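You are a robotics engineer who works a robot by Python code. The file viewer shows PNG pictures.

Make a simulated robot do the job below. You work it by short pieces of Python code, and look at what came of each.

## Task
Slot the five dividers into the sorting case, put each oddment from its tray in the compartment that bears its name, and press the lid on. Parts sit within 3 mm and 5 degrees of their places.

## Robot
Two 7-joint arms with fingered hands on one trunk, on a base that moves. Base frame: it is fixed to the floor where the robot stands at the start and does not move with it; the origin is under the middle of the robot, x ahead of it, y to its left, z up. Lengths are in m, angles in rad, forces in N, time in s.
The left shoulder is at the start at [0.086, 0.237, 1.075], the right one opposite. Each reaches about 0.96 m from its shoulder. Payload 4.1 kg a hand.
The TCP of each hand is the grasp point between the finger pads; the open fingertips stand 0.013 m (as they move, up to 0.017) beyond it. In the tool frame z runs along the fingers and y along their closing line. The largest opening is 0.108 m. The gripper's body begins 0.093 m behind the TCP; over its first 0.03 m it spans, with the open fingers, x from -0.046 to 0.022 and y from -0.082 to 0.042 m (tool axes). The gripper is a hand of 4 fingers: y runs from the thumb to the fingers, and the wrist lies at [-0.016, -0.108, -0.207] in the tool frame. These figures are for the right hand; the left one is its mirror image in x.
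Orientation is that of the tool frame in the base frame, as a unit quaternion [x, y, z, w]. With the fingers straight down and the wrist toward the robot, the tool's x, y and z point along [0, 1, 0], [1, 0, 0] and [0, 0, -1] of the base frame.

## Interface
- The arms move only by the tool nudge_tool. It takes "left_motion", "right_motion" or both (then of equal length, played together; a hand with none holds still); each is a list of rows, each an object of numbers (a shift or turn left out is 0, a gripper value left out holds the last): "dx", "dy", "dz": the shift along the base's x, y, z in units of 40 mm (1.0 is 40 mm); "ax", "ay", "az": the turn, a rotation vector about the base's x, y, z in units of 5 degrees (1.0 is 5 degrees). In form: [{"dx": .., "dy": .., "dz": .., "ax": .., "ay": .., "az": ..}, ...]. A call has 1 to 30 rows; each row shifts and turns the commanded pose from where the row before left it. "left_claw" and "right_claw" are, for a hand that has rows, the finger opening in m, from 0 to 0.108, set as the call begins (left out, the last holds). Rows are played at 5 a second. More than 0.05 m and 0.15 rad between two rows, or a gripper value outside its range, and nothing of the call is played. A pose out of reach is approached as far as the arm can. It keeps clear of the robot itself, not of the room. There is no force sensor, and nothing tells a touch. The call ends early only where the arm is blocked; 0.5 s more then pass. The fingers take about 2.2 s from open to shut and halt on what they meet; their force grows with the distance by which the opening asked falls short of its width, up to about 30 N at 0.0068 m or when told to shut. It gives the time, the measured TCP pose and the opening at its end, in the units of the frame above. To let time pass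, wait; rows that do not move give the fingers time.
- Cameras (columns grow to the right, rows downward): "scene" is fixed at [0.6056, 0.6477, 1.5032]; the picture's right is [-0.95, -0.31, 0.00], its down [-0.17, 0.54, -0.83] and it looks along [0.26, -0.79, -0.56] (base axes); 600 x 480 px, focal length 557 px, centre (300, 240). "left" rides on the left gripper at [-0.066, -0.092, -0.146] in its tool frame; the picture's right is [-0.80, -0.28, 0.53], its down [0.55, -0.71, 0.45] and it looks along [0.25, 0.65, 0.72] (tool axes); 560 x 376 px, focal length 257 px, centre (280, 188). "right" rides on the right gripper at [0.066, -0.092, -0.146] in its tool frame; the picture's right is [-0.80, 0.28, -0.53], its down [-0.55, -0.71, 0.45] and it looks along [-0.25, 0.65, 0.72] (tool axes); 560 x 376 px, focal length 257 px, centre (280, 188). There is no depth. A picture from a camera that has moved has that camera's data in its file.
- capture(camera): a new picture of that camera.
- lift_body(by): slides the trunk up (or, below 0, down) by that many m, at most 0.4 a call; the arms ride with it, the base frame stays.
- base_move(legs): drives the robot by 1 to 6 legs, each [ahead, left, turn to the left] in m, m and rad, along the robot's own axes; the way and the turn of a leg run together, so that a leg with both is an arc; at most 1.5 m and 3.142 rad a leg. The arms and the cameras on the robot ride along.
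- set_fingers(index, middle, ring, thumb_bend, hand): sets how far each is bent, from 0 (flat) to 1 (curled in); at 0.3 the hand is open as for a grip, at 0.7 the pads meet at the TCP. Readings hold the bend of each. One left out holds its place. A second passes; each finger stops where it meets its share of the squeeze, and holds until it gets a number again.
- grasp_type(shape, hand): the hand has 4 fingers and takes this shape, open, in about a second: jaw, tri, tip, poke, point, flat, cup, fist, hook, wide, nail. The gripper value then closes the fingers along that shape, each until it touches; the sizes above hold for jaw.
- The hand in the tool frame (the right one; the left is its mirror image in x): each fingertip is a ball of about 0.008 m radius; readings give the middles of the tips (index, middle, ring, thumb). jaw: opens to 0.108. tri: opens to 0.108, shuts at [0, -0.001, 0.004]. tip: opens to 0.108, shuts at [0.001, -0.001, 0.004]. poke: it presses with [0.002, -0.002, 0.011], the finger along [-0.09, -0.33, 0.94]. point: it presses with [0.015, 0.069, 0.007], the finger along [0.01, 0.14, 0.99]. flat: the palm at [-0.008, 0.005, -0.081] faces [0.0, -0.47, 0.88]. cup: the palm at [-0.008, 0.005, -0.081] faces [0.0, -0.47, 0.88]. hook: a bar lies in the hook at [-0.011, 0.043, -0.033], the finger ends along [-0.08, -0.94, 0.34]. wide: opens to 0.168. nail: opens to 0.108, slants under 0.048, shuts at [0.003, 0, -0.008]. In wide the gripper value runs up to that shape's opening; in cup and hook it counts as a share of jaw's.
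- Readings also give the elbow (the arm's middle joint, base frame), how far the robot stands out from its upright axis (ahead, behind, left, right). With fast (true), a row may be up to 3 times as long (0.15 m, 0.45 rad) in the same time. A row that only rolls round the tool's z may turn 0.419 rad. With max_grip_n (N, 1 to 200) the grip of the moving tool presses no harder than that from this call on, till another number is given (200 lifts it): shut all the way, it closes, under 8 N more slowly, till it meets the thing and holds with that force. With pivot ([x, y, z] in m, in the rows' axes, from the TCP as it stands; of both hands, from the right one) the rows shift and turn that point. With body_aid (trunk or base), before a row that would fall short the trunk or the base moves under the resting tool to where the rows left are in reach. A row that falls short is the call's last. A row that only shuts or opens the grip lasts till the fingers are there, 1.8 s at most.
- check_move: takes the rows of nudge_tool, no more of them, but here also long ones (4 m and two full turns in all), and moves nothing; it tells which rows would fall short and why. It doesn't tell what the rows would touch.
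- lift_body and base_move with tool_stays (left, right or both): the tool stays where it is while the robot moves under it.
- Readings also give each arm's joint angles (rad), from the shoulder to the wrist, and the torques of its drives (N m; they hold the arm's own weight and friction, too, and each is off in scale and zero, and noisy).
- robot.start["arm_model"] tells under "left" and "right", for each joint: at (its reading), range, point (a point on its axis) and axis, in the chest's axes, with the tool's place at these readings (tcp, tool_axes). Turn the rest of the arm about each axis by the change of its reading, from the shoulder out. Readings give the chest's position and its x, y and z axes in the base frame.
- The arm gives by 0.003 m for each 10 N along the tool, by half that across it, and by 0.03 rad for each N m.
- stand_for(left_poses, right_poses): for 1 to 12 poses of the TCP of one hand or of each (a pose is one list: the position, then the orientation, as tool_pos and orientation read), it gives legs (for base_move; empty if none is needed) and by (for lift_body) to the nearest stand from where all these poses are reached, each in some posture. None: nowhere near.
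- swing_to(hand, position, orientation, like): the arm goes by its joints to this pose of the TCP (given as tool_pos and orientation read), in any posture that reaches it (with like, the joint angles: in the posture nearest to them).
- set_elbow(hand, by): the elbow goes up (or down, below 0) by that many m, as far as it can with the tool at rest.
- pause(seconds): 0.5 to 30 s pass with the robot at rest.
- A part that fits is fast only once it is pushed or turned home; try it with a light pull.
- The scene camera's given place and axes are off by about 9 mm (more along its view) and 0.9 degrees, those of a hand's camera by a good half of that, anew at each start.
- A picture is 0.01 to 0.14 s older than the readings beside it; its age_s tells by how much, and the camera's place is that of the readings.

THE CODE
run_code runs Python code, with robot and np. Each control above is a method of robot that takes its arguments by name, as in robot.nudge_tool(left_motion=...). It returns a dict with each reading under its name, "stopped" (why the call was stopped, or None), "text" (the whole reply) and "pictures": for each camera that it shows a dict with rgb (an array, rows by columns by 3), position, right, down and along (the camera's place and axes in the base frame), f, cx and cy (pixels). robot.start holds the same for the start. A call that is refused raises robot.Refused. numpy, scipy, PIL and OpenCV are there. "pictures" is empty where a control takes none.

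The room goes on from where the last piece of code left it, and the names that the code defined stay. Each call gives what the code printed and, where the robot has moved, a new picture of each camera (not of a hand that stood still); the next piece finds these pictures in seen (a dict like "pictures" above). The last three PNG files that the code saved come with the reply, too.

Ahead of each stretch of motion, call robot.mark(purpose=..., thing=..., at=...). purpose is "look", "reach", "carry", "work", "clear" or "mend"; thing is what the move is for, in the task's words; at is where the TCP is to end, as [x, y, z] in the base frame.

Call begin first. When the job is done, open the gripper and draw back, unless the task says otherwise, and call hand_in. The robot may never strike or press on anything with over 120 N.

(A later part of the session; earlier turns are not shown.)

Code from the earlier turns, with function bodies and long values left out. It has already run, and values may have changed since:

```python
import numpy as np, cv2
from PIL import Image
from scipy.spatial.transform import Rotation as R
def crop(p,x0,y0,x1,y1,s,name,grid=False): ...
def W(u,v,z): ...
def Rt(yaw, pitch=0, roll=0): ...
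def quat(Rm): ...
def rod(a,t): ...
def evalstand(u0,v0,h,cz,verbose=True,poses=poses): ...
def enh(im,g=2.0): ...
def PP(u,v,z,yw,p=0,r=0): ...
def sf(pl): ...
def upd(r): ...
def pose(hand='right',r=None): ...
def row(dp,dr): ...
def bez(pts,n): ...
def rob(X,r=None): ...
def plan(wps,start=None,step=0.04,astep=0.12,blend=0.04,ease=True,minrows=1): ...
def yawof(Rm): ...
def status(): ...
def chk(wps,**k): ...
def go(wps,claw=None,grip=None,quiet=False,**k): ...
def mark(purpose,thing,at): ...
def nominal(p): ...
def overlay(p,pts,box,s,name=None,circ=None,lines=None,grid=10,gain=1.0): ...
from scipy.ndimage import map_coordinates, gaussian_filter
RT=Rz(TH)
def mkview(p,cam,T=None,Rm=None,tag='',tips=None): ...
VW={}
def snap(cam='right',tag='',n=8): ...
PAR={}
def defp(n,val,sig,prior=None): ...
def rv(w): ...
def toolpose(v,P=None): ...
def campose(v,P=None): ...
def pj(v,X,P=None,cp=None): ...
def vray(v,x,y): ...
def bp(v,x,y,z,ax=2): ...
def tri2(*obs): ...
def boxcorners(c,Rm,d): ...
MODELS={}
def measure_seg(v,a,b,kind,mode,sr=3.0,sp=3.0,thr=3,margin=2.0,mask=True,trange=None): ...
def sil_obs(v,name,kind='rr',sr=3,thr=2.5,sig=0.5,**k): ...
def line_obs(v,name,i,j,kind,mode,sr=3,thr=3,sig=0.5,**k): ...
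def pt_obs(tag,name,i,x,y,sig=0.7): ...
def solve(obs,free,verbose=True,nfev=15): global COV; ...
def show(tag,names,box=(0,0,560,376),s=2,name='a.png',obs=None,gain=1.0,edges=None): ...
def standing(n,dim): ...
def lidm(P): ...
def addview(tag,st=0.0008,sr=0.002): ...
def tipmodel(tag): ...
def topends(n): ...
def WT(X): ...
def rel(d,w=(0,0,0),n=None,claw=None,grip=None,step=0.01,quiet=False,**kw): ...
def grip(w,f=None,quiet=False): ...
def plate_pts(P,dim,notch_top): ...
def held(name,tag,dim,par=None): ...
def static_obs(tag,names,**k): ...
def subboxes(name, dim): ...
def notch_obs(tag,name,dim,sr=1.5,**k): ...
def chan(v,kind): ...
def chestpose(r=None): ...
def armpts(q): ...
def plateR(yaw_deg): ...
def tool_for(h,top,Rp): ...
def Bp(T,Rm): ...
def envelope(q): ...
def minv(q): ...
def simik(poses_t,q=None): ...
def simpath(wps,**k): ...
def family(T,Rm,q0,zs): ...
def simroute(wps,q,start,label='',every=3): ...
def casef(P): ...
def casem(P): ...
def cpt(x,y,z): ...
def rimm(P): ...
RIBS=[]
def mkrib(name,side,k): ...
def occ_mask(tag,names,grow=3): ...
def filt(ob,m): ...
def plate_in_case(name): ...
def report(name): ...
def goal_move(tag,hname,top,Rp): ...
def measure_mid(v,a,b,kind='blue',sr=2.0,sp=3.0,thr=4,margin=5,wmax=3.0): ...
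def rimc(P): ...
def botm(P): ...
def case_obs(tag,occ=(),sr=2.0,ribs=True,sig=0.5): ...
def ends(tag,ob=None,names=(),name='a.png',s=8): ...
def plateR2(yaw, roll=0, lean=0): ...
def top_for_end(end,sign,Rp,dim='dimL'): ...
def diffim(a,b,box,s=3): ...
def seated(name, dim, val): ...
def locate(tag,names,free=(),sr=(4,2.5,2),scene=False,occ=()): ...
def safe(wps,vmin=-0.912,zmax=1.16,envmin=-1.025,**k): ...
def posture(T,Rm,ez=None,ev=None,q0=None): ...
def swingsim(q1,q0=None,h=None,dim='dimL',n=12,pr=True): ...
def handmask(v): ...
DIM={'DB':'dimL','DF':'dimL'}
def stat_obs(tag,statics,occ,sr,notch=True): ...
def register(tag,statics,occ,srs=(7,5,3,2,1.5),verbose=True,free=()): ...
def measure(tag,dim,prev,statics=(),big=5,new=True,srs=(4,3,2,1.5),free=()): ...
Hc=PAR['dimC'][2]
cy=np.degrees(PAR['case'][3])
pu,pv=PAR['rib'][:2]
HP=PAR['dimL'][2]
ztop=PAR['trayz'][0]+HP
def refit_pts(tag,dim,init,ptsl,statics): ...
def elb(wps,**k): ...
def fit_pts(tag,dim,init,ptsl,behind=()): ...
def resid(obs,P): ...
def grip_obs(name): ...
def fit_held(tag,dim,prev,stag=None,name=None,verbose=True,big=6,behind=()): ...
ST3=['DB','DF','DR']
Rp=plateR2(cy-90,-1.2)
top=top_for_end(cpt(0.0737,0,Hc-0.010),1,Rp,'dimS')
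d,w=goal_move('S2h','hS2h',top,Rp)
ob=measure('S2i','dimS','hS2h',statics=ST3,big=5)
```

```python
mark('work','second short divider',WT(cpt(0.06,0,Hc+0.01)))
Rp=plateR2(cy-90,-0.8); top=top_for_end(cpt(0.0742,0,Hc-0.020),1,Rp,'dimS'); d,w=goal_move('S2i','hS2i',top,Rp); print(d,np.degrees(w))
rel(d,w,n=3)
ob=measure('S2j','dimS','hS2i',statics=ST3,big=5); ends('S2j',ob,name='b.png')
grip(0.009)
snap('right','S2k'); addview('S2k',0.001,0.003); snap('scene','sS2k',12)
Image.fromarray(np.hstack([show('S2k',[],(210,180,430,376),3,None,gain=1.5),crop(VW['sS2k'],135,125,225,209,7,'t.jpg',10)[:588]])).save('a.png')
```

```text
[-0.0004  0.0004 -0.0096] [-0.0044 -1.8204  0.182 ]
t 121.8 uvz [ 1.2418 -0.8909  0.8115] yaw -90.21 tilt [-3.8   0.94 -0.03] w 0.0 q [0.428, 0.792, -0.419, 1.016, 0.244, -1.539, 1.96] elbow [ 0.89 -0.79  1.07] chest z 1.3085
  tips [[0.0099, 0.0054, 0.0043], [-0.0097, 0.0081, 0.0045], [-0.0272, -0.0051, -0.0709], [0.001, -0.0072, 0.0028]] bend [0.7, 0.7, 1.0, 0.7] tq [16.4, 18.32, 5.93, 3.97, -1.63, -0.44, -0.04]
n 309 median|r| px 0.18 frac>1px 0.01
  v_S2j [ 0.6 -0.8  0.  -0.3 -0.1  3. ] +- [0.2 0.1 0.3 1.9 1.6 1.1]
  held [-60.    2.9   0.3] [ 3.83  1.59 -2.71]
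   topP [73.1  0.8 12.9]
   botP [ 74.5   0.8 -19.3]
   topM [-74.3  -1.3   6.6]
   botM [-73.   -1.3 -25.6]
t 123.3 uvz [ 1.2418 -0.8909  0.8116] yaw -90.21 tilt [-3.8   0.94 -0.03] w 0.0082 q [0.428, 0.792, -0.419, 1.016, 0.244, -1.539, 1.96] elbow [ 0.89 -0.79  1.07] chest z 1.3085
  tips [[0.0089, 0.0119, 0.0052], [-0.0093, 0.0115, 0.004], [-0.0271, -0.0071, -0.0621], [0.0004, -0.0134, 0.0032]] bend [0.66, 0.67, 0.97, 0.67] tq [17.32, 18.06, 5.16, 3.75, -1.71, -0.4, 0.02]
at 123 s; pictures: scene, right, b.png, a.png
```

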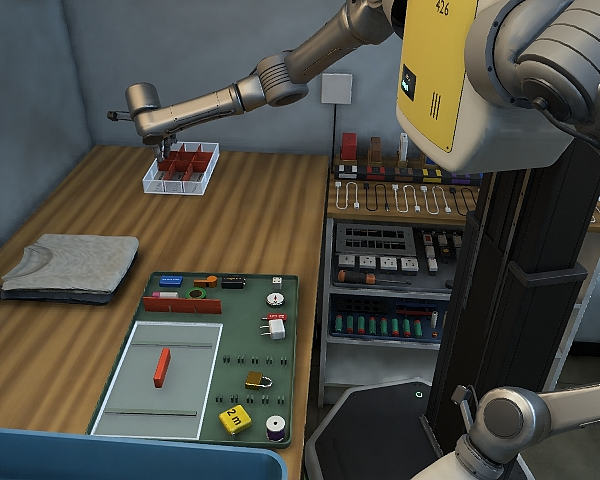

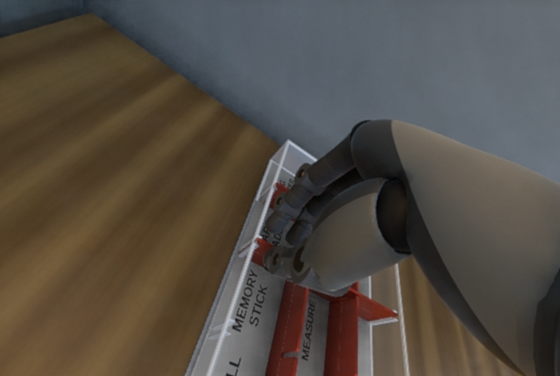

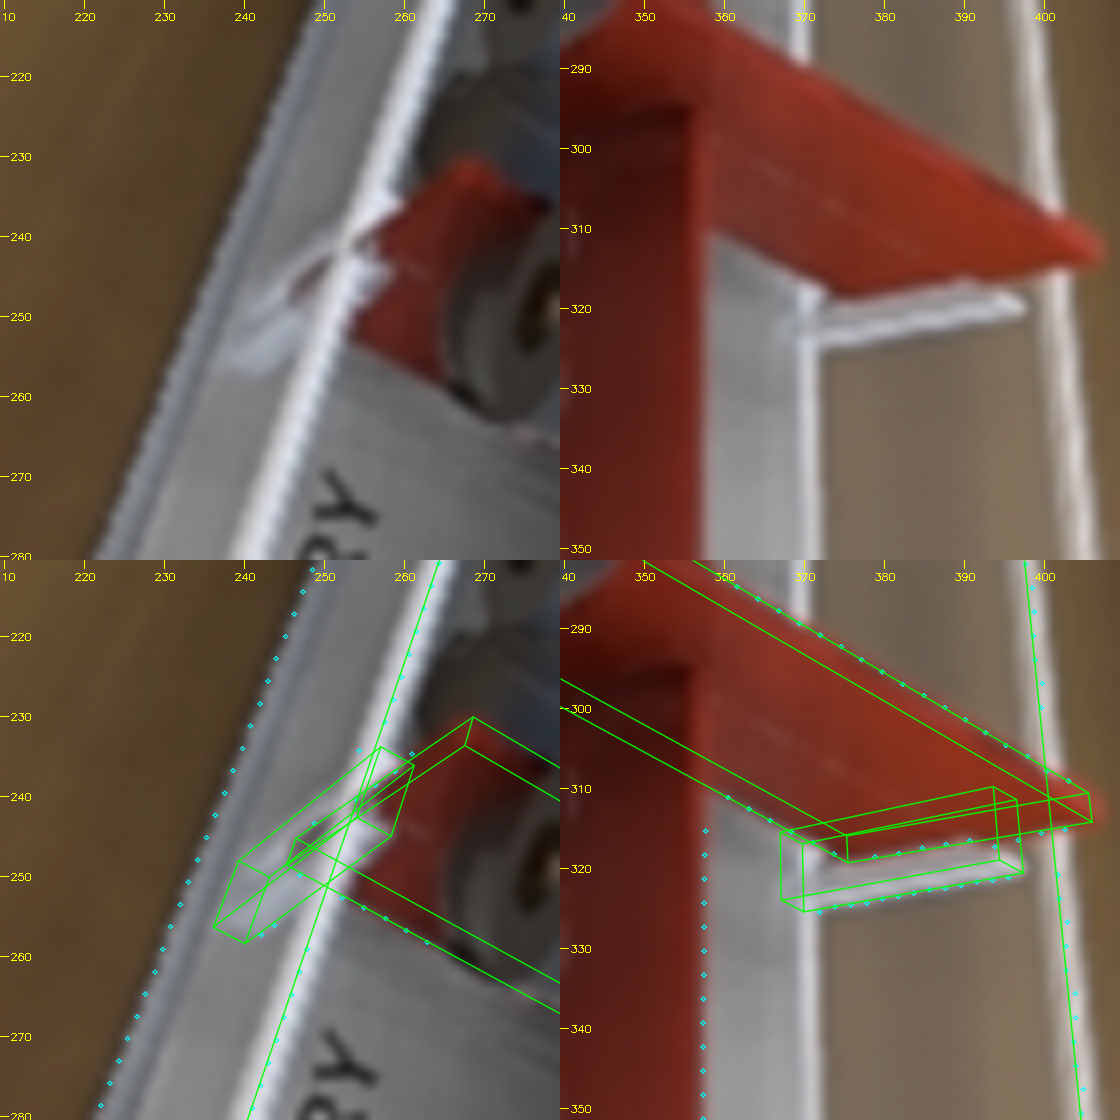

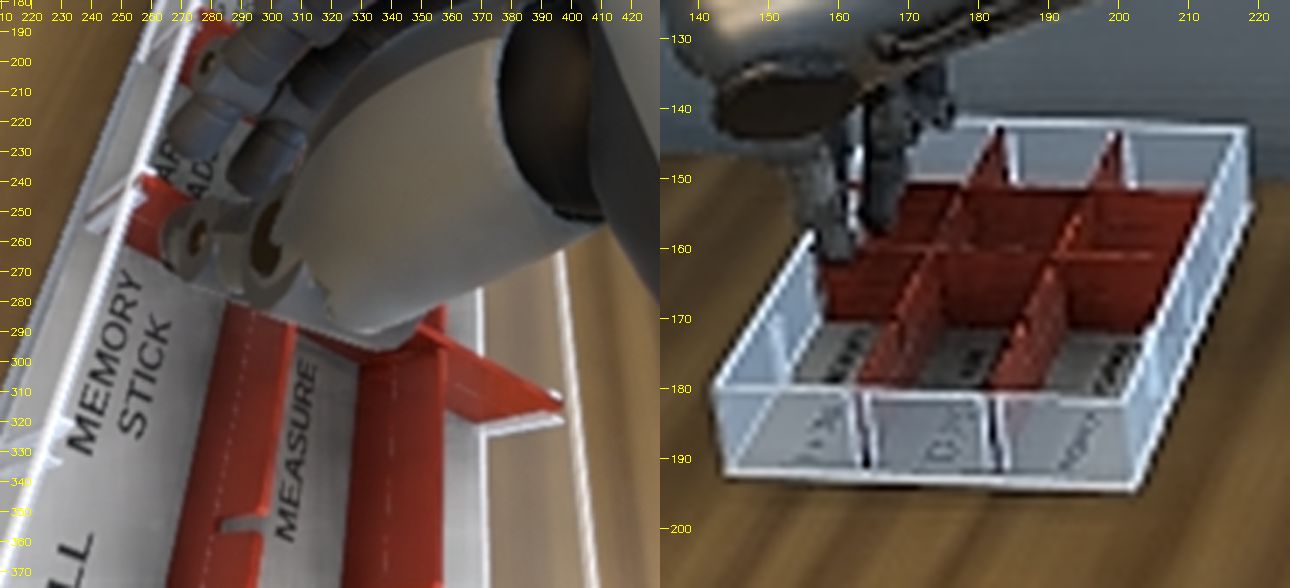

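```python
seated('DM','dimS',[0,0,-0.002,-np.pi/2,0,0]); DIM['DM']='dimS'; GRIPPRI=None
u,v,yaw,_=PAR['S3']
hwant=np.array([-0.005,0.0003,-0.003,np.radians(4.0),0,0])
Tg,Rg=tool_for(hwant,[u,v,ztop],plateR(np.degrees(yaw)+90)); print(Tg)
T,Rm=pose()
wps=[(T+[0,0,0.05],Rm),(W(1.17,-0.58,0.875),Rt(-10)),Bp(Tg+[0,-0.02,0.065],Rg),Bp(Tg+[0,0,0.035],Rg)]
print(elb(wps,astep=0.14,blend=0.05)); q=simpath(wps,astep=0.14,blend=0.05)[-1]
for yw in (90,-90):
    T2,R2=tool_for(hwant,cpt(0,pv,Hc+HP+0.012),plateR(cy+yw)); T3=T2-[0,0,0.046]
    q2=simroute([(W(1.17,-0.55,0.9),Rt(max(yw,0))),Bp(T2+[0,0.03,0.02],R2),Bp(T2,R2),Bp(T3,R2)],q,Bp(Tg+[0,0,0.05],Rg)); print(minv(q2))
```

```text
[ 1.0255 -0.3174  0.7955]
(27, np.float64(-0.849), np.float64(1.17), [0.96, -0.75, 1.14], np.float64(0.34))
 end q [ 0.69  1.01 -0.94  0.45  2.3  -1.42 -2.06] elbow end [ 0.94 -0.81  1.17] elbow vmin -0.882 zmin 1.16 zmax 1.27 env -1.022 margin 0.41 j4 err 0.000
{'w6-': -0.938, 'w6+': -1.021, 'link': -0.919, 'fore': -0.916, 'elbow': -0.882, 'cam': -0.968, 'flange': -0.946}
 end q [ 0.28  0.78 -0.44  1.32  0.22 -1.7   2.07] elbow end [ 0.84 -0.8   1.05] elbow vmin -0.843 zmin 1.05 zmax 1.15 env -0.918 margin 0.12 j6 err 0.000
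{'w6-': -0.697, 'w6+': -0.777, 'link': -0.762, 'fore': -0.83, 'elbow': -0.877, 'cam': -0.759, 'flange': -0.818}
at 123 s; pictures: none, as the robot has not moved
```

```python
mark('reach','third short divider',WT(Tg))
go(wps,astep=0.14,blend=0.05,claw=0.014)
ob=locate('S3a',['S3'])
T,Rm=toolpose(VW['S3a']); print(T,(MODELS['S3e'](PAR)-T)@Rm,Tg-T)
show('S3a',['S3','lid'],name='a.png',obs=ob,gain=1.3);
```

```text
t 129.7 uvz [ 1.0247 -0.3177  0.8307] yaw 92.47 tilt [-3.76  0.4  -0.01] w 0.0121 q [0.803, 0.876, -1.396, 1.946, 0.984, -0.55, -0.023] elbow [ 0.96 -0.75  1.15] chest z 1.3082
  tips [[0.009, 0.0142, 0.0055], [-0.0098, 0.0141, 0.0043], [-0.0273, -0.0083, -0.0602], [-0.0012, -0.0151, 0.0034]] bend [0.65, 0.65, 0.95, 0.66] tq [18.91, 9.0, 8.58, 3.69, -0.86, 0.71, 0.01]
  err mm [-0.8 -0.3  0.2] deg [-0.26  0.39 -0.34]
n 93 median|r| px 0.17 frac>1px 0.00
  v_S3a [ 0.4 -0.7 -0.1  0.7 -0.9 -0.5] +- [0.2 0.3 0.5 2.8 2.8 2.1]
[ 1.0253 -0.3184  0.8299] [[ 0.0683 -0.0014  0.0318]
 [-0.0793 -0.0004  0.031 ]] [ 0.0002  0.0011 -0.0344]
at 130 s; pictures: scene, right, a.png
```

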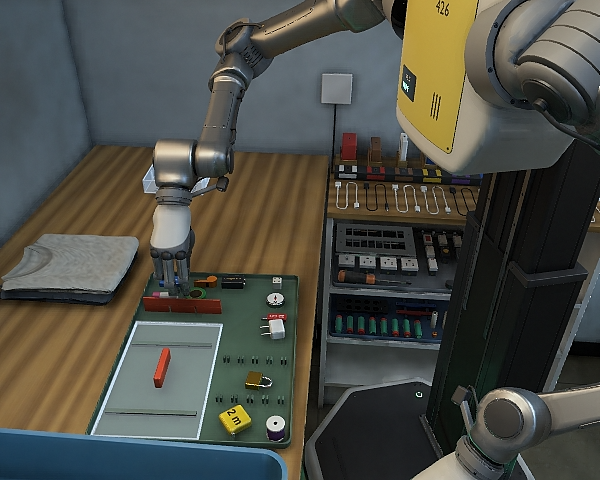

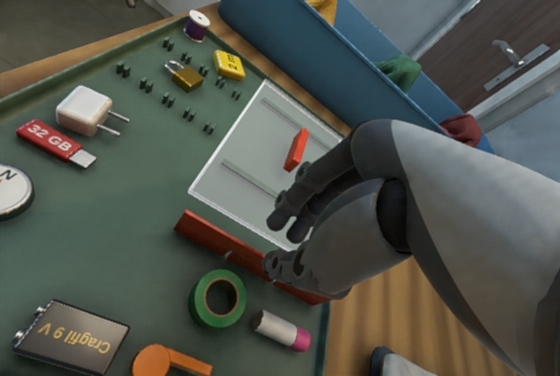

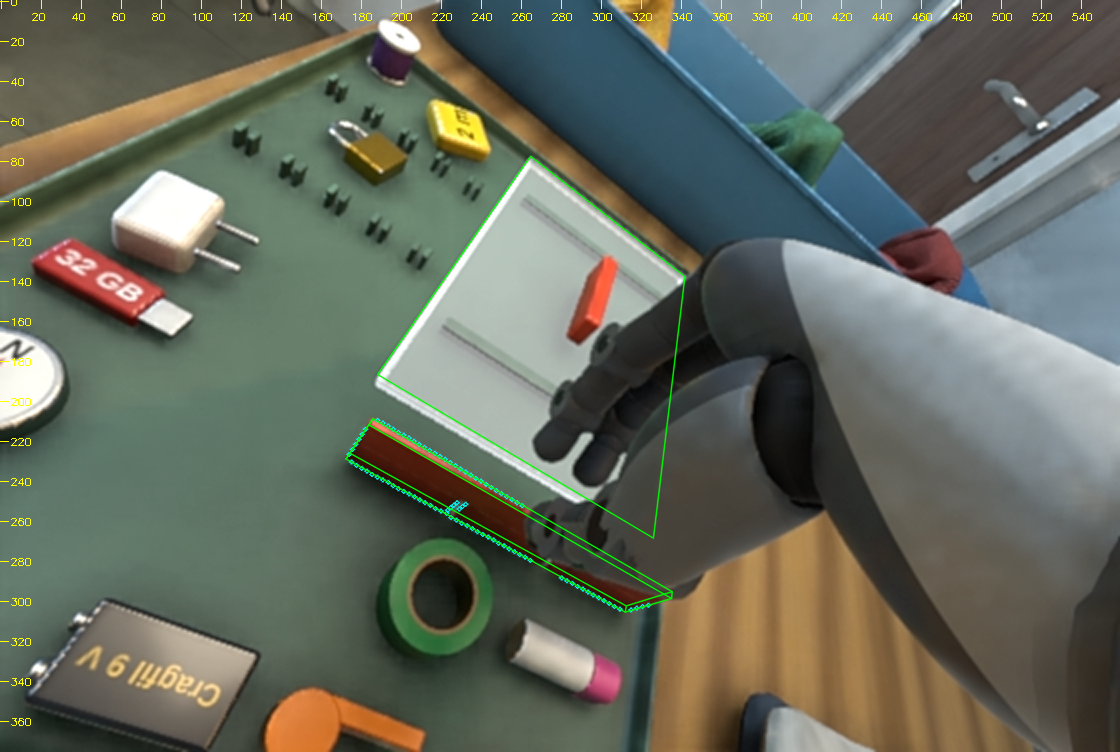

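```python
d=Tg-T; w=R.from_matrix(Rg@Rm.T).as_rotvec()
upd(robot.nudge_tool(right_motion=[row(RT@[d[0],d[1],-0.010],RT@w)]+[row([0,0,(d[2]+0.010)/3],[0,0,0])]*3))
grip(0.0,8)
mark('carry','third short divider',WT(cpt(0.005,pv,Hc-0.005)))
upd(robot.nudge_tool(right_motion=[row(RT@[0,y,z],[0,0,0]) for y,z in ((0,0.008),(0,0.016),(-0.004,0.018),(-0.01,0.012))])); status()
snap('right','S3b'); addview('S3b',0.001,0.003); obX=fit_held('S3b','dimS',hwant,big=7)
show('S3b',['hS3b'],(150,140,390,330),4,'a.png',obX);
T2,R2=tool_for(PAR['hS3b'],cpt(0,pv,Hc+HP+0.014),plateR(cy-90))
wps=[(W(1.15,-0.52,0.92),Rt(0,-4)),Bp(T2+[0,0.03,0.025],R2),Bp(T2,R2)]; print(elb(wps,astep=0.13,blend=0.1)); chk(wps,astep=0.13,blend=0.1)
```

```text
t 132.0 uvz [ 1.0253 -0.3176  0.7971] yaw 92.96 tilt [-4.28 -0.04  0.  ] w 0.0 q [0.771, 0.834, -1.419, 1.866, 0.979, -0.496, -0.079] elbow [ 0.96 -0.74  1.13] chest z 1.3082
  tips [[0.0097, 0.0061, 0.0051], [-0.0084, 0.0079, 0.0036], [-0.0268, -0.0076, -0.0619], [0.0012, -0.0078, 0.0024]] bend [0.7, 0.7, 0.96, 0.7] tq [17.88, 8.1, 8.42, 4.03, -0.96, 0.73, 0.0]
t 133.3 uvz [ 1.0248 -0.3303  0.8512] yaw 92.96 tilt [-4.49 -0.19  0.01] w 0.0 q [0.812, 0.932, -1.386, 2.005, 1.005, -0.552, -0.033] elbow [ 0.96 -0.77  1.16] chest z 1.3082
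  tips [[0.0084, 0.0057, 0.0051], [-0.0092, 0.0066, 0.004], [-0.0271, -0.0034, -0.0709], [0.0012, -0.0078, 0.0024]] bend [0.7, 0.7, 1.0, 0.7] tq [18.37, 8.91, 8.61, 3.62, -0.91, 0.8, -0.03]
n 90 median|r| px 0.08 frac>1px 0.01
  hS3b [ -4.9  -0.1  -3.3  84.7   5.  -43.7] +- [0.1 0.4 0.6 7.5 7.6 4. ]
  deg [ 4.85  0.28 -2.5 ]
(28, np.float64(-0.837), np.float64(1.16), [0.84, -0.8, 1.05], np.float64(0.07))
28 every row is in reach
at 133 s; pictures: scene, right, a.png
```

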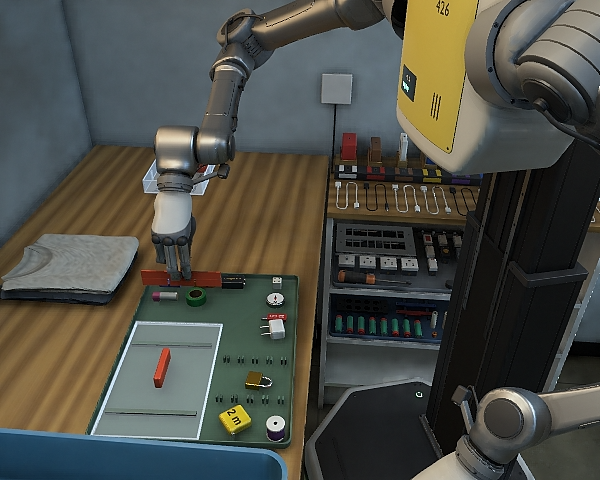

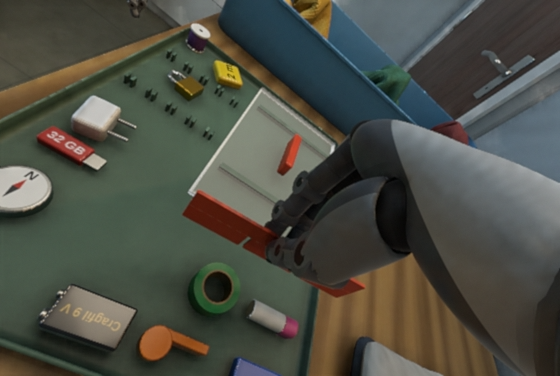

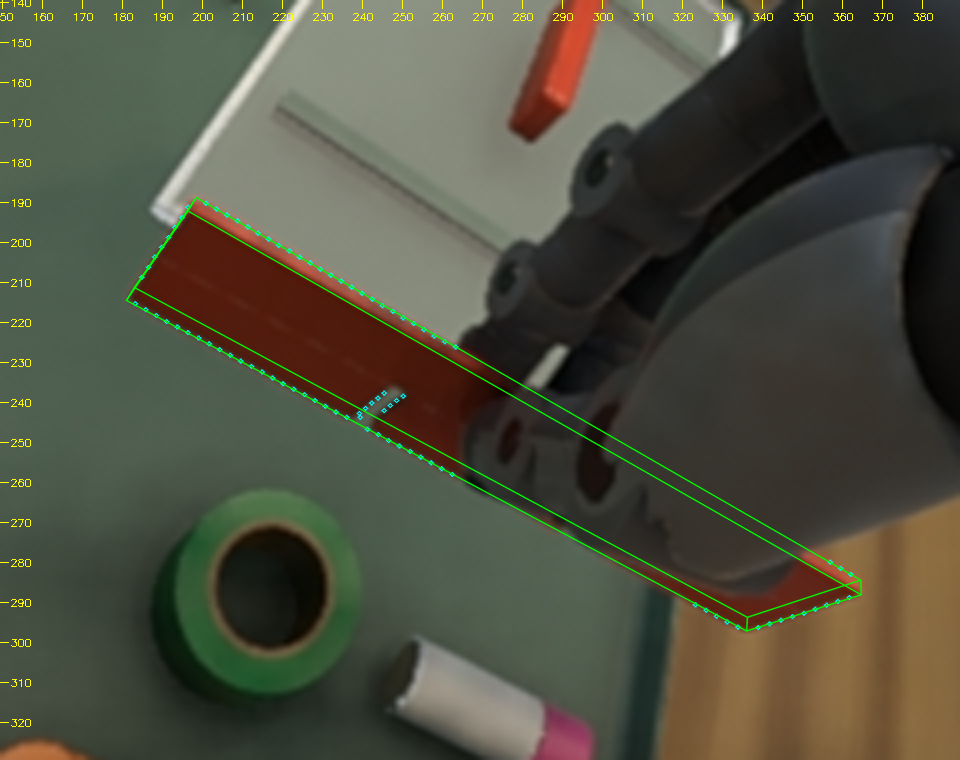

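```python
go(wps,astep=0.13,blend=0.1)
ST4=['DB','DF','DR','DM']
ob=measure('S3c','dimS','hS3b',statics=ST4,big=4,srs=(5,3,2,1.5))
show('S3c',['hS3c','rimc']+RIBS,(100,110,400,376),4,'a.png',ob,gain=1.5);
```

```text
t 140.1 uvz [ 1.1839 -0.8336  0.8424] yaw -90.75 tilt [-4.39  0.09 -0.  ] w 0.0 q [0.276, 0.763, -0.314, 1.414, 0.164, -1.84, 2.007] elbow [ 0.84 -0.8   1.05] chest z 1.3108
  tips [[0.0101, 0.0062, 0.005], [-0.0092, 0.0066, 0.004], [-0.0271, -0.0034, -0.0709], [0.001, -0.0072, 0.0027]] bend [0.7, 0.7, 1.0, 0.7] tq [15.25, 15.67, 7.28, 4.75, -2.05, -0.37, -0.14]
  err mm [-1.1  0.7 -1.7] deg [ 0.46 -0.27 -0.12]
n 363 median|r| px 0.17 frac>1px 0.03
  v_S3c [ 0.9 -0.3  0.3  0.5  0.5  2. ] +- [0.2 0.1 0.2 1.5 2.1 1.1]
  held [-4.6 -0.2 -3.9] [ 5.27  1.24 -3.14]
   topP [73.1 60.7 47.2]
   botP [73.8 61.2 14.9]
   topM [-74.4  59.   44.2]
   botM [-73.7  59.5  11.9]
at 140 s; pictures: scene, right, a.png
```

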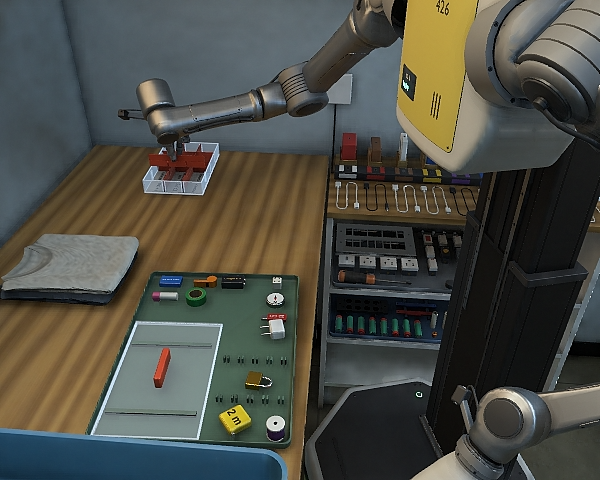

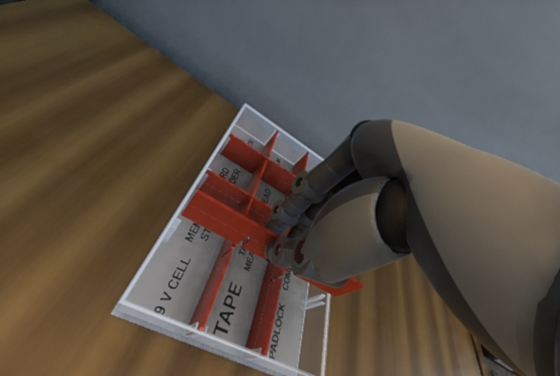

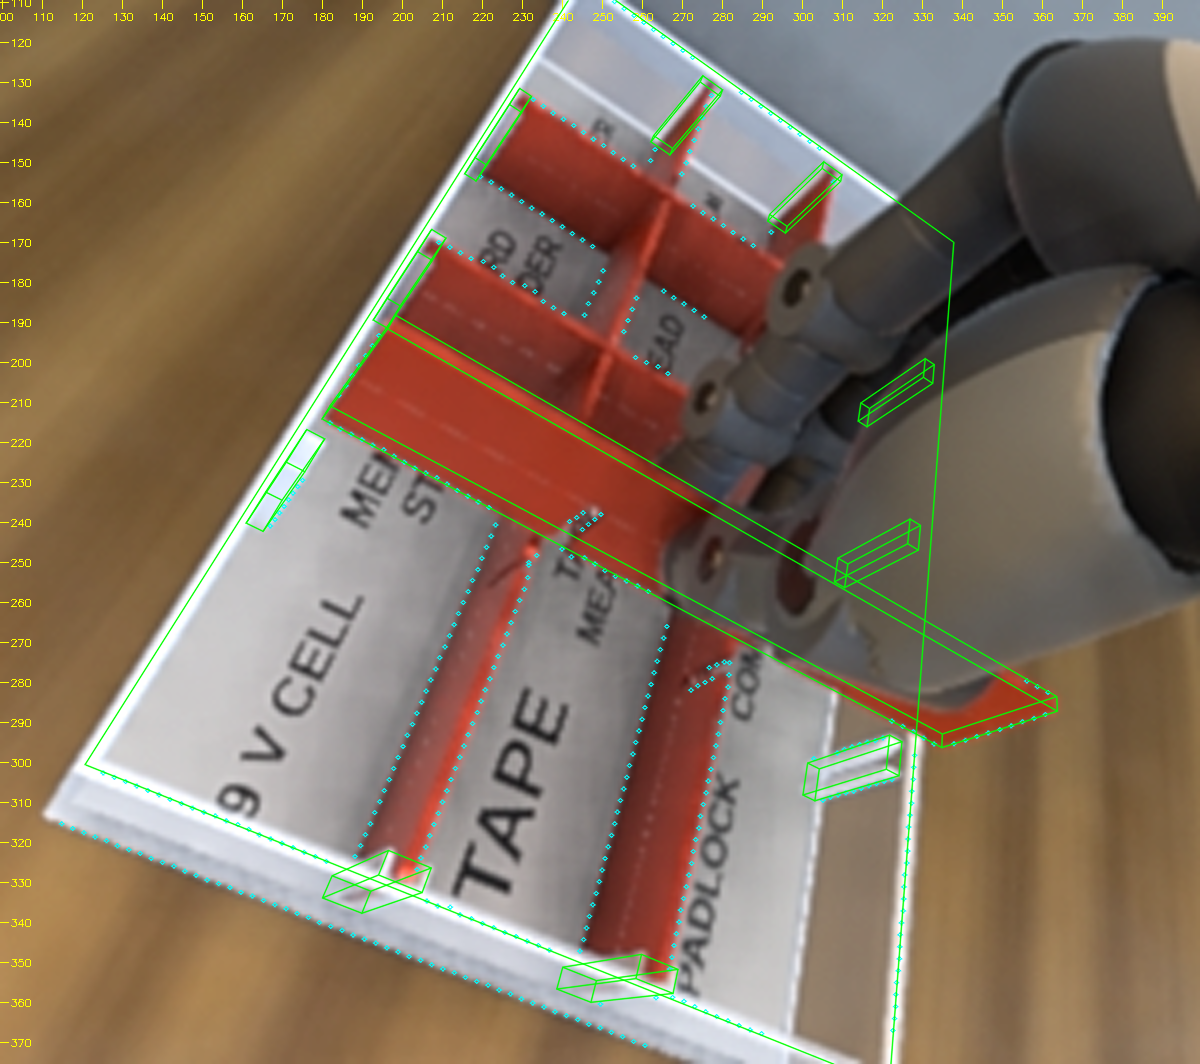

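```python
Rp=plateR2(cy-90,-2.0); top=top_for_end(cpt(-0.0729,pv,Hc+0.001),-1,Rp,'dimS'); d,w=goal_move('S3c','hS3c',top,Rp); print(d,np.degrees(w))
rel(d,w,n=3)
ob=measure('S3d','dimS','hS3c',statics=ST4,big=3); e=plate_in_case('hS3d')
if abs(e['botM'][1]-pv)<0.002 and abs(e['botM'][0]+0.0729)<0.002:
    top=top_for_end(cpt(-0.0728,pv,Hc-0.0045),-1,Rp,'dimS'); d,w=goal_move('S3d','hS3d',top,Rp); print(d,np.degrees(w))
    upd(robot.nudge_tool(right_motion=[row(RT@[d[0],d[1],-0.0003],RT@w)]+[row([0,0,(d[2]+0.0003)/2],[0,0,0])]*2))
    ob=measure('S3e2','dimS','hS3d',statics=ST4,big=4); ends('S3e2',ob)
else: ends('S3d',ob)
```

```text
[ 0.0004 -0.0001 -0.0098] [-0.8293 -0.8708 -0.6687]
t 141.2 uvz [ 1.1829 -0.8337  0.8332] yaw -91.23 tilt [-5.49  0.68 -0.03] w 0.0 q [0.276, 0.75, -0.335, 1.388, 0.141, -1.819, 2.037] elbow [ 0.84 -0.8   1.04] chest z 1.3111
  tips [[0.0101, 0.0062, 0.005], [-0.0092, 0.0066, 0.004], [-0.0271, -0.0034, -0.0709], [0.0006, -0.0079, 0.0024]] bend [0.7, 0.7, 1.0, 0.7] tq [14.38, 16.78, 6.15, 4.94, -1.72, -0.47, -0.06]
n 373 median|r| px 0.18 frac>1px 0.01
  v_S3d [ 1.2 -0.6 -0.4  0.6  0.2  0.9] +- [0.2 0.1 0.2 1.5 2.  1.1]
  held [-4.2 -0.6 -3.6] [ 4.11  0.9  -3.06]
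   topP [73.8 60.1 37.1]
   botP [74.6 59.3  4.8]
   topM [-73.7  60.   33.4]
   botM [-72.9  59.2   1.1]
[-0.0002 -0.0001 -0.0049] [ 1.421  -0.5033  0.0132]
n 373 median|r| px 0.20 frac>1px 0.01
  v_S3e2 [ 0.6 -0.2  0.3  1.1  0.5  1.3] +- [0.1 0.1 0.2 1.4 2.  1.2]
  held [-4.2 -0.3 -3.1] [ 4.76  0.22 -2.37]
   topP [73.8 58.  31.5]
   botP [74.4 58.3 -0.8]
   topM [-73.8  59.8  28.7]
   botM [-73.1  60.1  -3.6]
at 142 s; pictures: scene, right, a.png
```

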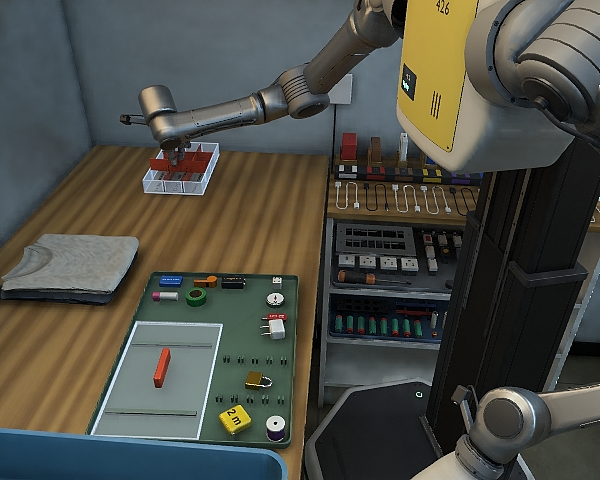

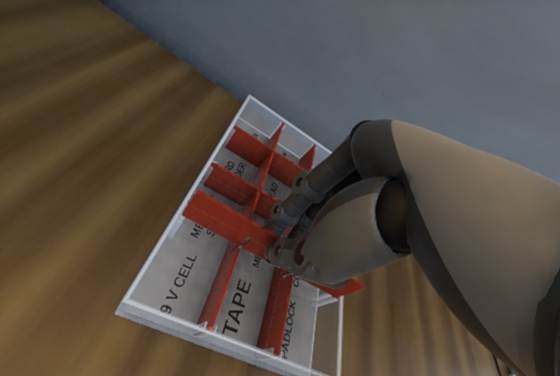

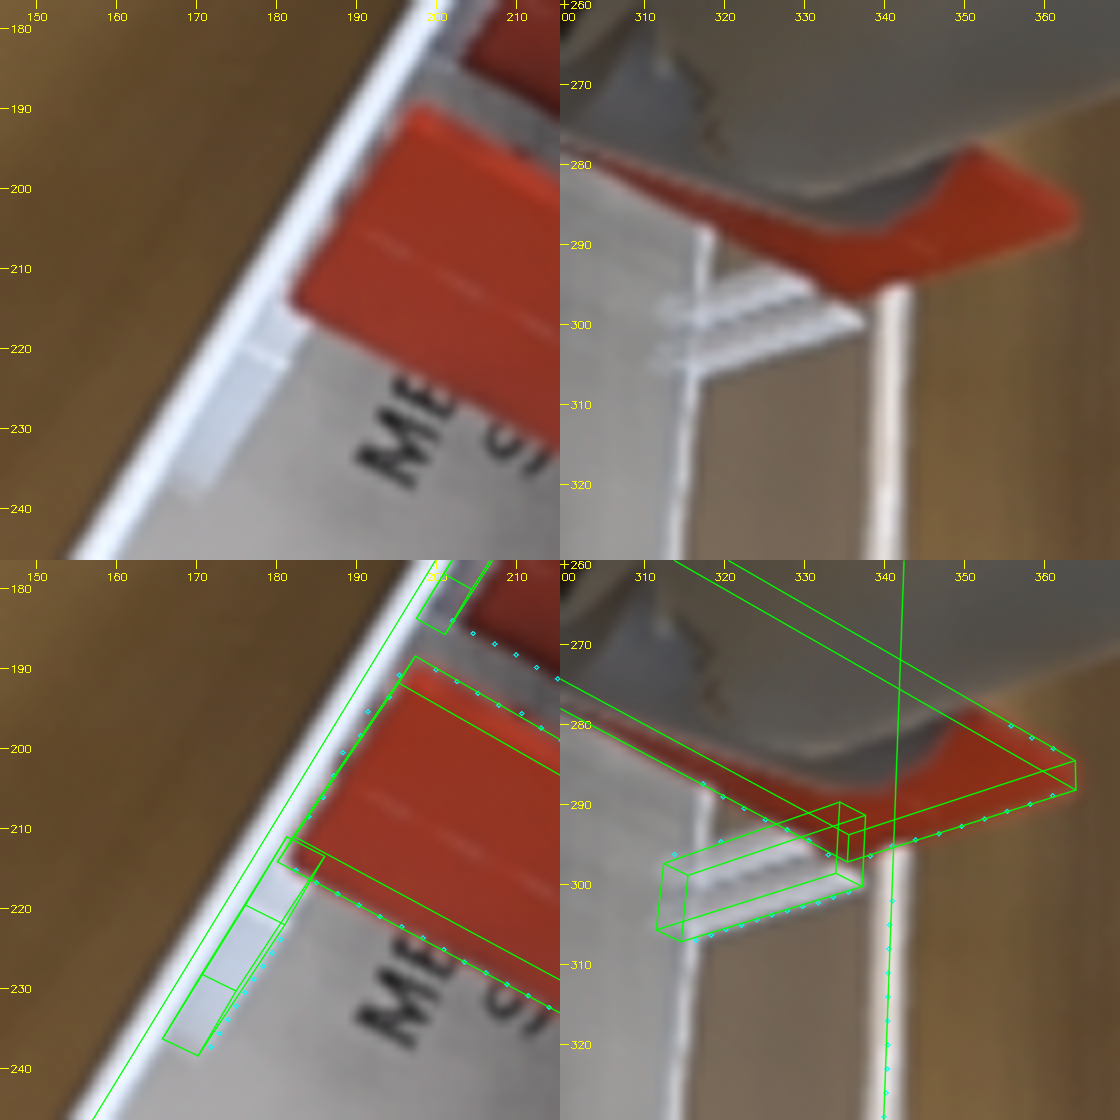

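```python
upd(robot.nudge_tool(right_motion=[row(RT@[-0.0003,0.0004,-0.0003],[0,0,np.radians(0.4)])]+[row([0,0,-0.0034],RT@[0,np.radians(0.2),0])]*3))
ob=measure('S3f','dimS','hS3e2',statics=ST4,big=6); ends('S3f',ob)
```

```text
n 364 median|r| px 0.17 frac>1px 0.01
  v_S3f [ 1.4 -0.7  0.1 -1.5  0.9  0.7] +- [0.1 0.1 0.2 1.4 1.9 1.2]
  held [-4.1  0.7 -1.4] [ 5.52 -0.82 -2.29]
   topP [73.7 57.9 17.5]
   botP [ 73.7  58.7 -14.8]
   topM [-73.9  58.8  17.6]
   botM [-73.9  59.5 -14.7]
at 144 s; pictures: scene, right, a.png
```

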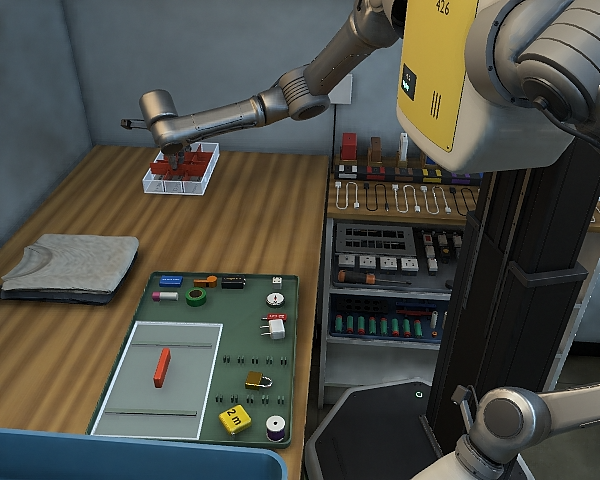

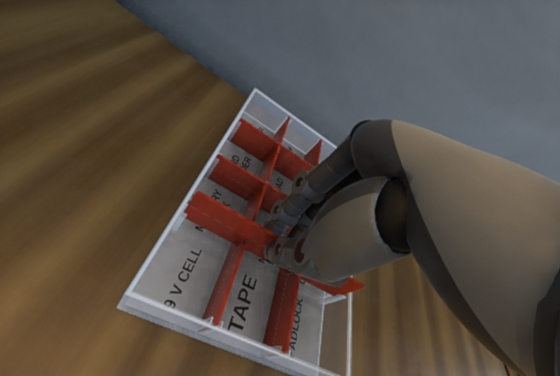

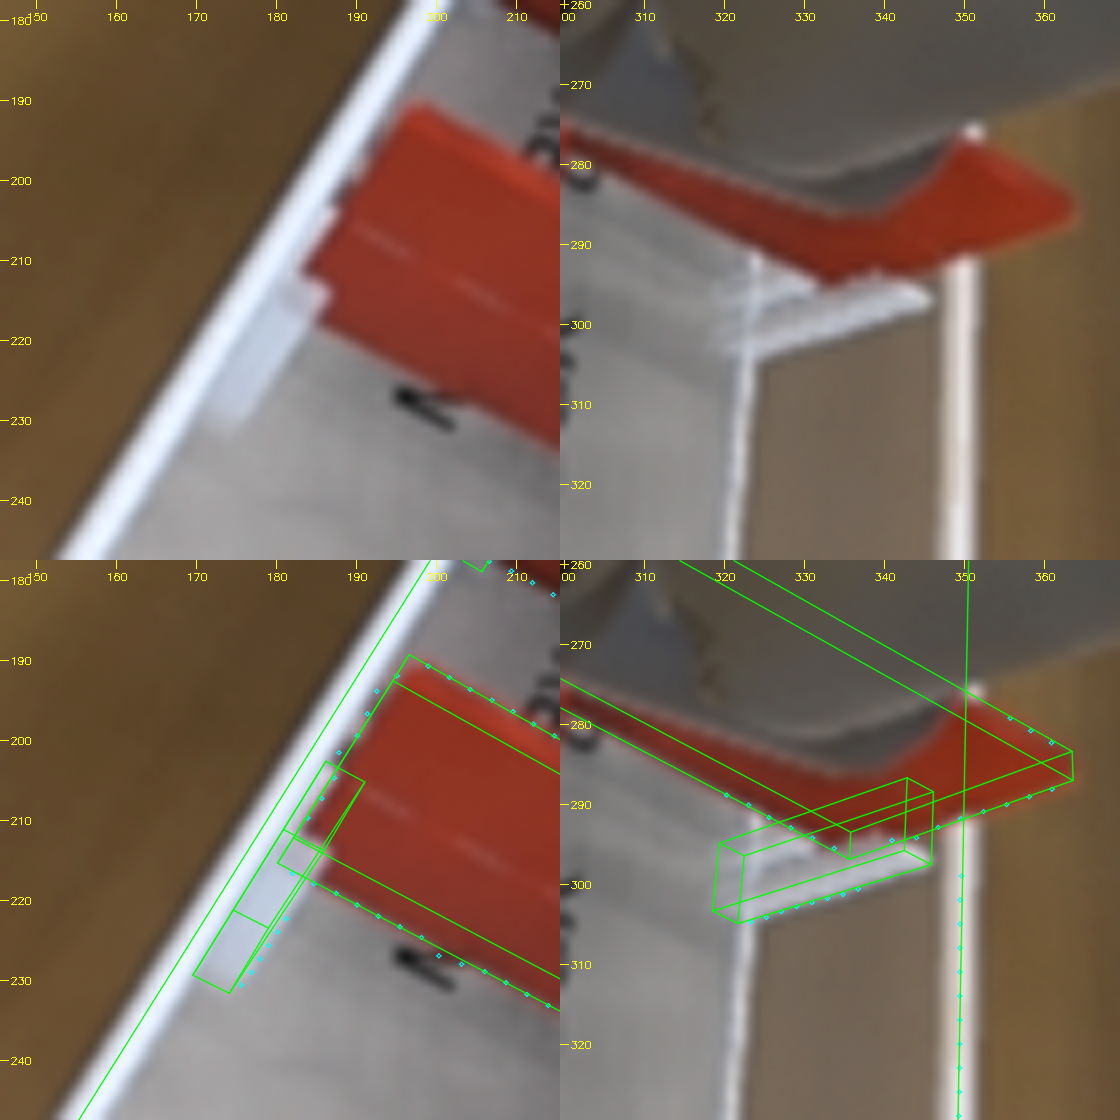

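```python
mark('work','third short divider',WT(cpt(0.005,pv,Hc-0.006)))
rel([0,0.0002,-0.0228],n=5)
mark('clear','third short divider',WT(cpt(0.005,pv,Hc+0.05)))
grip(0.009,quiet=True)
snap('right','S3g'); addview('S3g',0.001,0.003); snap('scene','sS3g',12)
seated('DL','dimS',[0,pv,-0.002,-np.pi/2,0,0]); DIM['DL']='dimS'; ST5=ST4+['DL']
ob=register('S3g',ST5,[],srs=(4,3,2,1.5),free=['DL','DM','DR'])
show('S3g',[],(100,50,410,376),3.6,'a.png',gain=1.5);
```

```text
t 145.1 uvz [ 1.1841 -0.8334  0.7967] yaw -90.67 tilt [-4.15  1.03 -0.04] w 0.0 q [0.274, 0.716, -0.349, 1.295, 0.131, -1.717, 2.049] elbow [ 0.84 -0.78  1.04] chest z 1.3091
  tips [[0.0101, 0.0062, 0.005], [-0.0097, 0.007, 0.004], [-0.0271, -0.0034, -0.0709], [0.0006, -0.0079, 0.0024]] bend [0.7, 0.7, 1.0, 0.7] tq [12.54, 13.93, 4.92, 3.51, -1.02, -0.24, -0.01]
n 378 median|r| px 0.10 frac>1px 0.02
  v_S3g [ 0.8 -0.2  0.  -1.5  1.3  0.3] +- [0.1 0.1 0.2 1.2 1.9 1.1]
  DL [    0.     59.6    -1.7 -1570.6    -3.3    -0.2] +- [0.7 0.5 0.7 3.7 7.7 4.8]
  DM [    0.     -0.1    -1.6 -1570.4     4.8    -0.5] +- [ 0.7  0.6  0.6  3.9 10.4  4.7]
  DR [    0.    -60.     -1.1 -1570.7     9.6    -0. ] +- [ 0.7  0.6  0.5  3.9 13.4  4.4]
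at 147 s; pictures: scene, right, a.png
```

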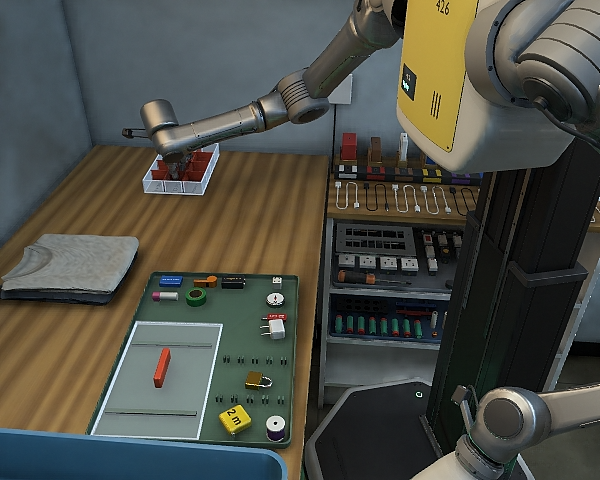

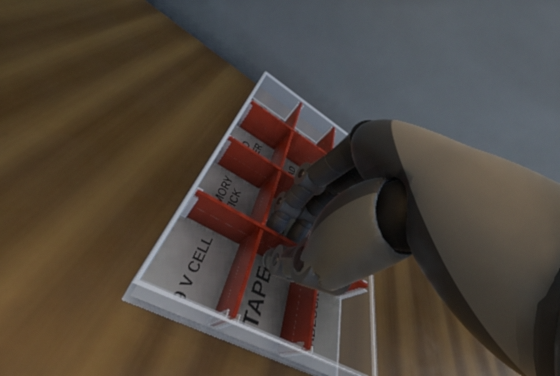

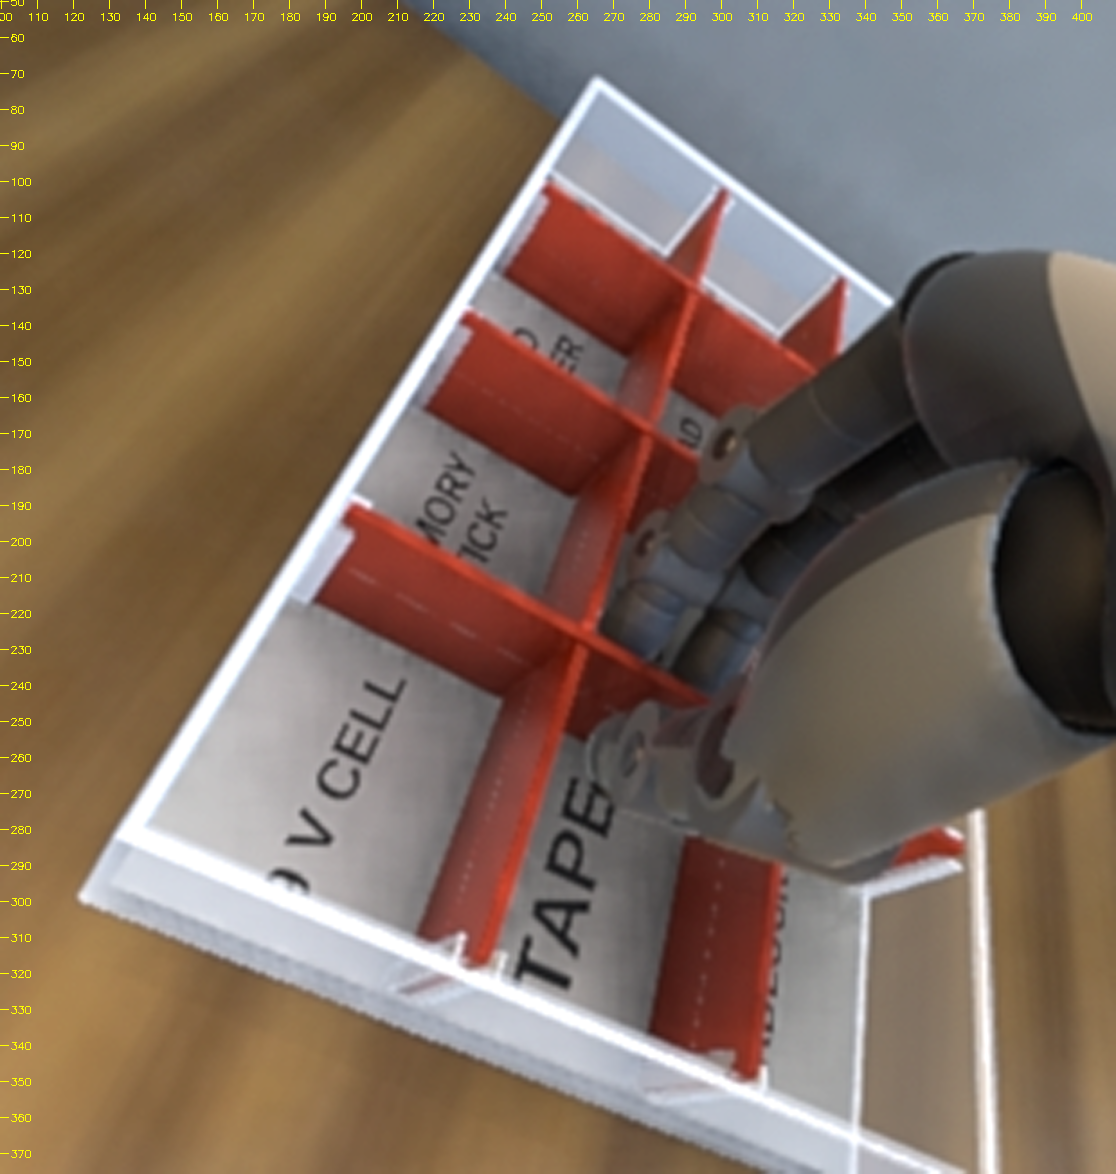

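```python
for t in ('W','X','S1a','S1b','H','I','E'): PAR['v_'+t][:]=0
def rect(tag,c,z,half=0.035,res=0.00025):
    v=VW[tag]; n=int(2*half/res); a=(np.arange(n)-(n-1)/2)*res
    Uu,Vv=np.meshgrid(c[0]-a,c[1]-a,indexing='ij'); X=np.stack([Uu,Vv,np.full_like(Uu,z)],-1)
    uv=pj(v,X).astype(np.float32); im=cv2.remap(v['rgb'],uv[...,0],uv[...,1],cv2.INTER_CUBIC)
    ok=(uv[...,0]>1)&(uv[...,0]<v['rgb'].shape[1]-2)&(uv[...,1]>1)&(uv[...,1]<v['rgb'].shape[0]-2)
    hm=handmask(v)
    if hm is not None: ok&=cv2.remap(hm,uv[...,0],uv[...,1],cv2.INTER_NEAREST)==0
    return im,ok
def sweep(c,tags,half=0.014):
    zs=np.arange(0.768,0.806,0.0005); sc_=[]
    for z in zs:
        F=[]
        for t in tags:
            im,ok=rect(t,c,z,half,0.0006); g=im.astype(np.float32); g=gaussian_filter(g,(1,1,0))-gaussian_filter(g,(4,4,0)); F.append((g,ok))
        s=[]
        for i in range(len(F)):
            for j in range(i):
                k=F[i][1]&F[j][1]
                if k.mean()>0.6: a=F[i][0][k].ravel();b=F[j][0][k].ravel(); s.append(a@b/np.sqrt((a@a)*(b@b)))
        sc_.append(np.mean(s) if s else -1)
    k=int(np.argmax(sc_)); return round(zs[k],4),round(sc_[k],2)
OBJ={'cell':((0.955,-0.405),['A','C','D','S3a','S3b']),'usb':((0.865,-0.315),['B','W','X','S2a','S2e2','S3a']),'reader':((1.085,-0.40),['A','H','r3','r1']),'plug':((0.858,-0.277),['B','W','X','S2a','S2e2','S3a']),
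'tape':((1.012,-0.345),['A','S3a','S3b','S2a']),'measure':((0.875,-0.075),['S1a','S1b','F','S2a','l0']),'thread':((0.818,-0.05),['S1a','S1b','l0','S2a']),'balm':((1.075,-0.352),['A','S3a','S3b','H']),
'padlock':((0.865,-0.14),['B','C','W','F','S1b']),'compass':((0.858,-0.365),['B','X','S1a','S2a','S2e2']),'whistle':((1.012,-0.41),['A','S3b','S3a']),'dice':((0.86,-0.42),['S1a','S2e2','S2d','S1b'])}
for n,(c,tags) in OBJ.items(): print(n,sweep(c,tags))
def gridim(im,c,half,res,label):
    im=im.copy(); n=im.shape[0]
    for k in range(-6,7):
        for ax in(0,1):
            val=round(c[ax],2)+k*0.01; p=int(round((c[ax]-val)/res+(n-1)/2))
            if 0<=p<n:
                ov=im.copy(); cv2.line(ov,(0,p) if ax==0 else (p,0),(n,p) if ax==0 else (p,n),(0,255,255),1); im=cv2.addWeighted(ov,0.3,im,0.7,0)
                cv2.putText(im,'%d'%round(val*1000),(2,p-2) if ax==0 else (p-14,n-4),0,0.33,(255,255,0),1)
    cv2.putText(im,label,(40,12),0,0.45,(255,255,255),1); return im
def sheet(items,name,half=0.036,res=0.00024):
    rows_=[]
    for n,c,z,tags in items:
        ims=[gridim(np.clip(rect(t,c,z,half,res)[0]*1.25,0,255).astype(np.uint8),c,half,res,'%s %s z%.3f'%(n,t,z)) for t in tags[:4]]
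        ims+=[np.zeros_like(ims[0])]*(4-len(ims)); rows_.append(np.hstack(ims))
    Image.fromarray(np.vstack(rows_)).save(name)
ZT={n:sweep(c,tags)[0] for n,(c,tags) in OBJ.items()}
L=[(n,c,ZT[n],tags) for n,(c,tags) in OBJ.items()]
sheet(L[:4],'a.png');sheet(L[4:8],'b.png');sheet(L[8:],'c.png')
```

```text
cell (np.float64(0.7805), np.float32(0.55))
usb (np.float64(0.771), np.float32(0.6))
reader (np.float64(0.7775), np.float32(0.54))
plug (np.float64(0.7755), np.float32(0.74))
tape (np.float64(0.782), np.float32(0.76))
measure (np.float64(0.773), np.float32(0.39))
thread (np.float64(0.793), np.float32(0.67))
balm (np.float64(0.7755), np.float32(0.78))
padlock (np.float64(0.7745), np.float32(0.84))
compass (np.float64(0.775), np.float32(0.68))
whistle (np.float64(0.768), -1)
dice (np.float64(0.784), np.float32(0.9))
at 147 s; pictures: a.png, b.png, c.png
```

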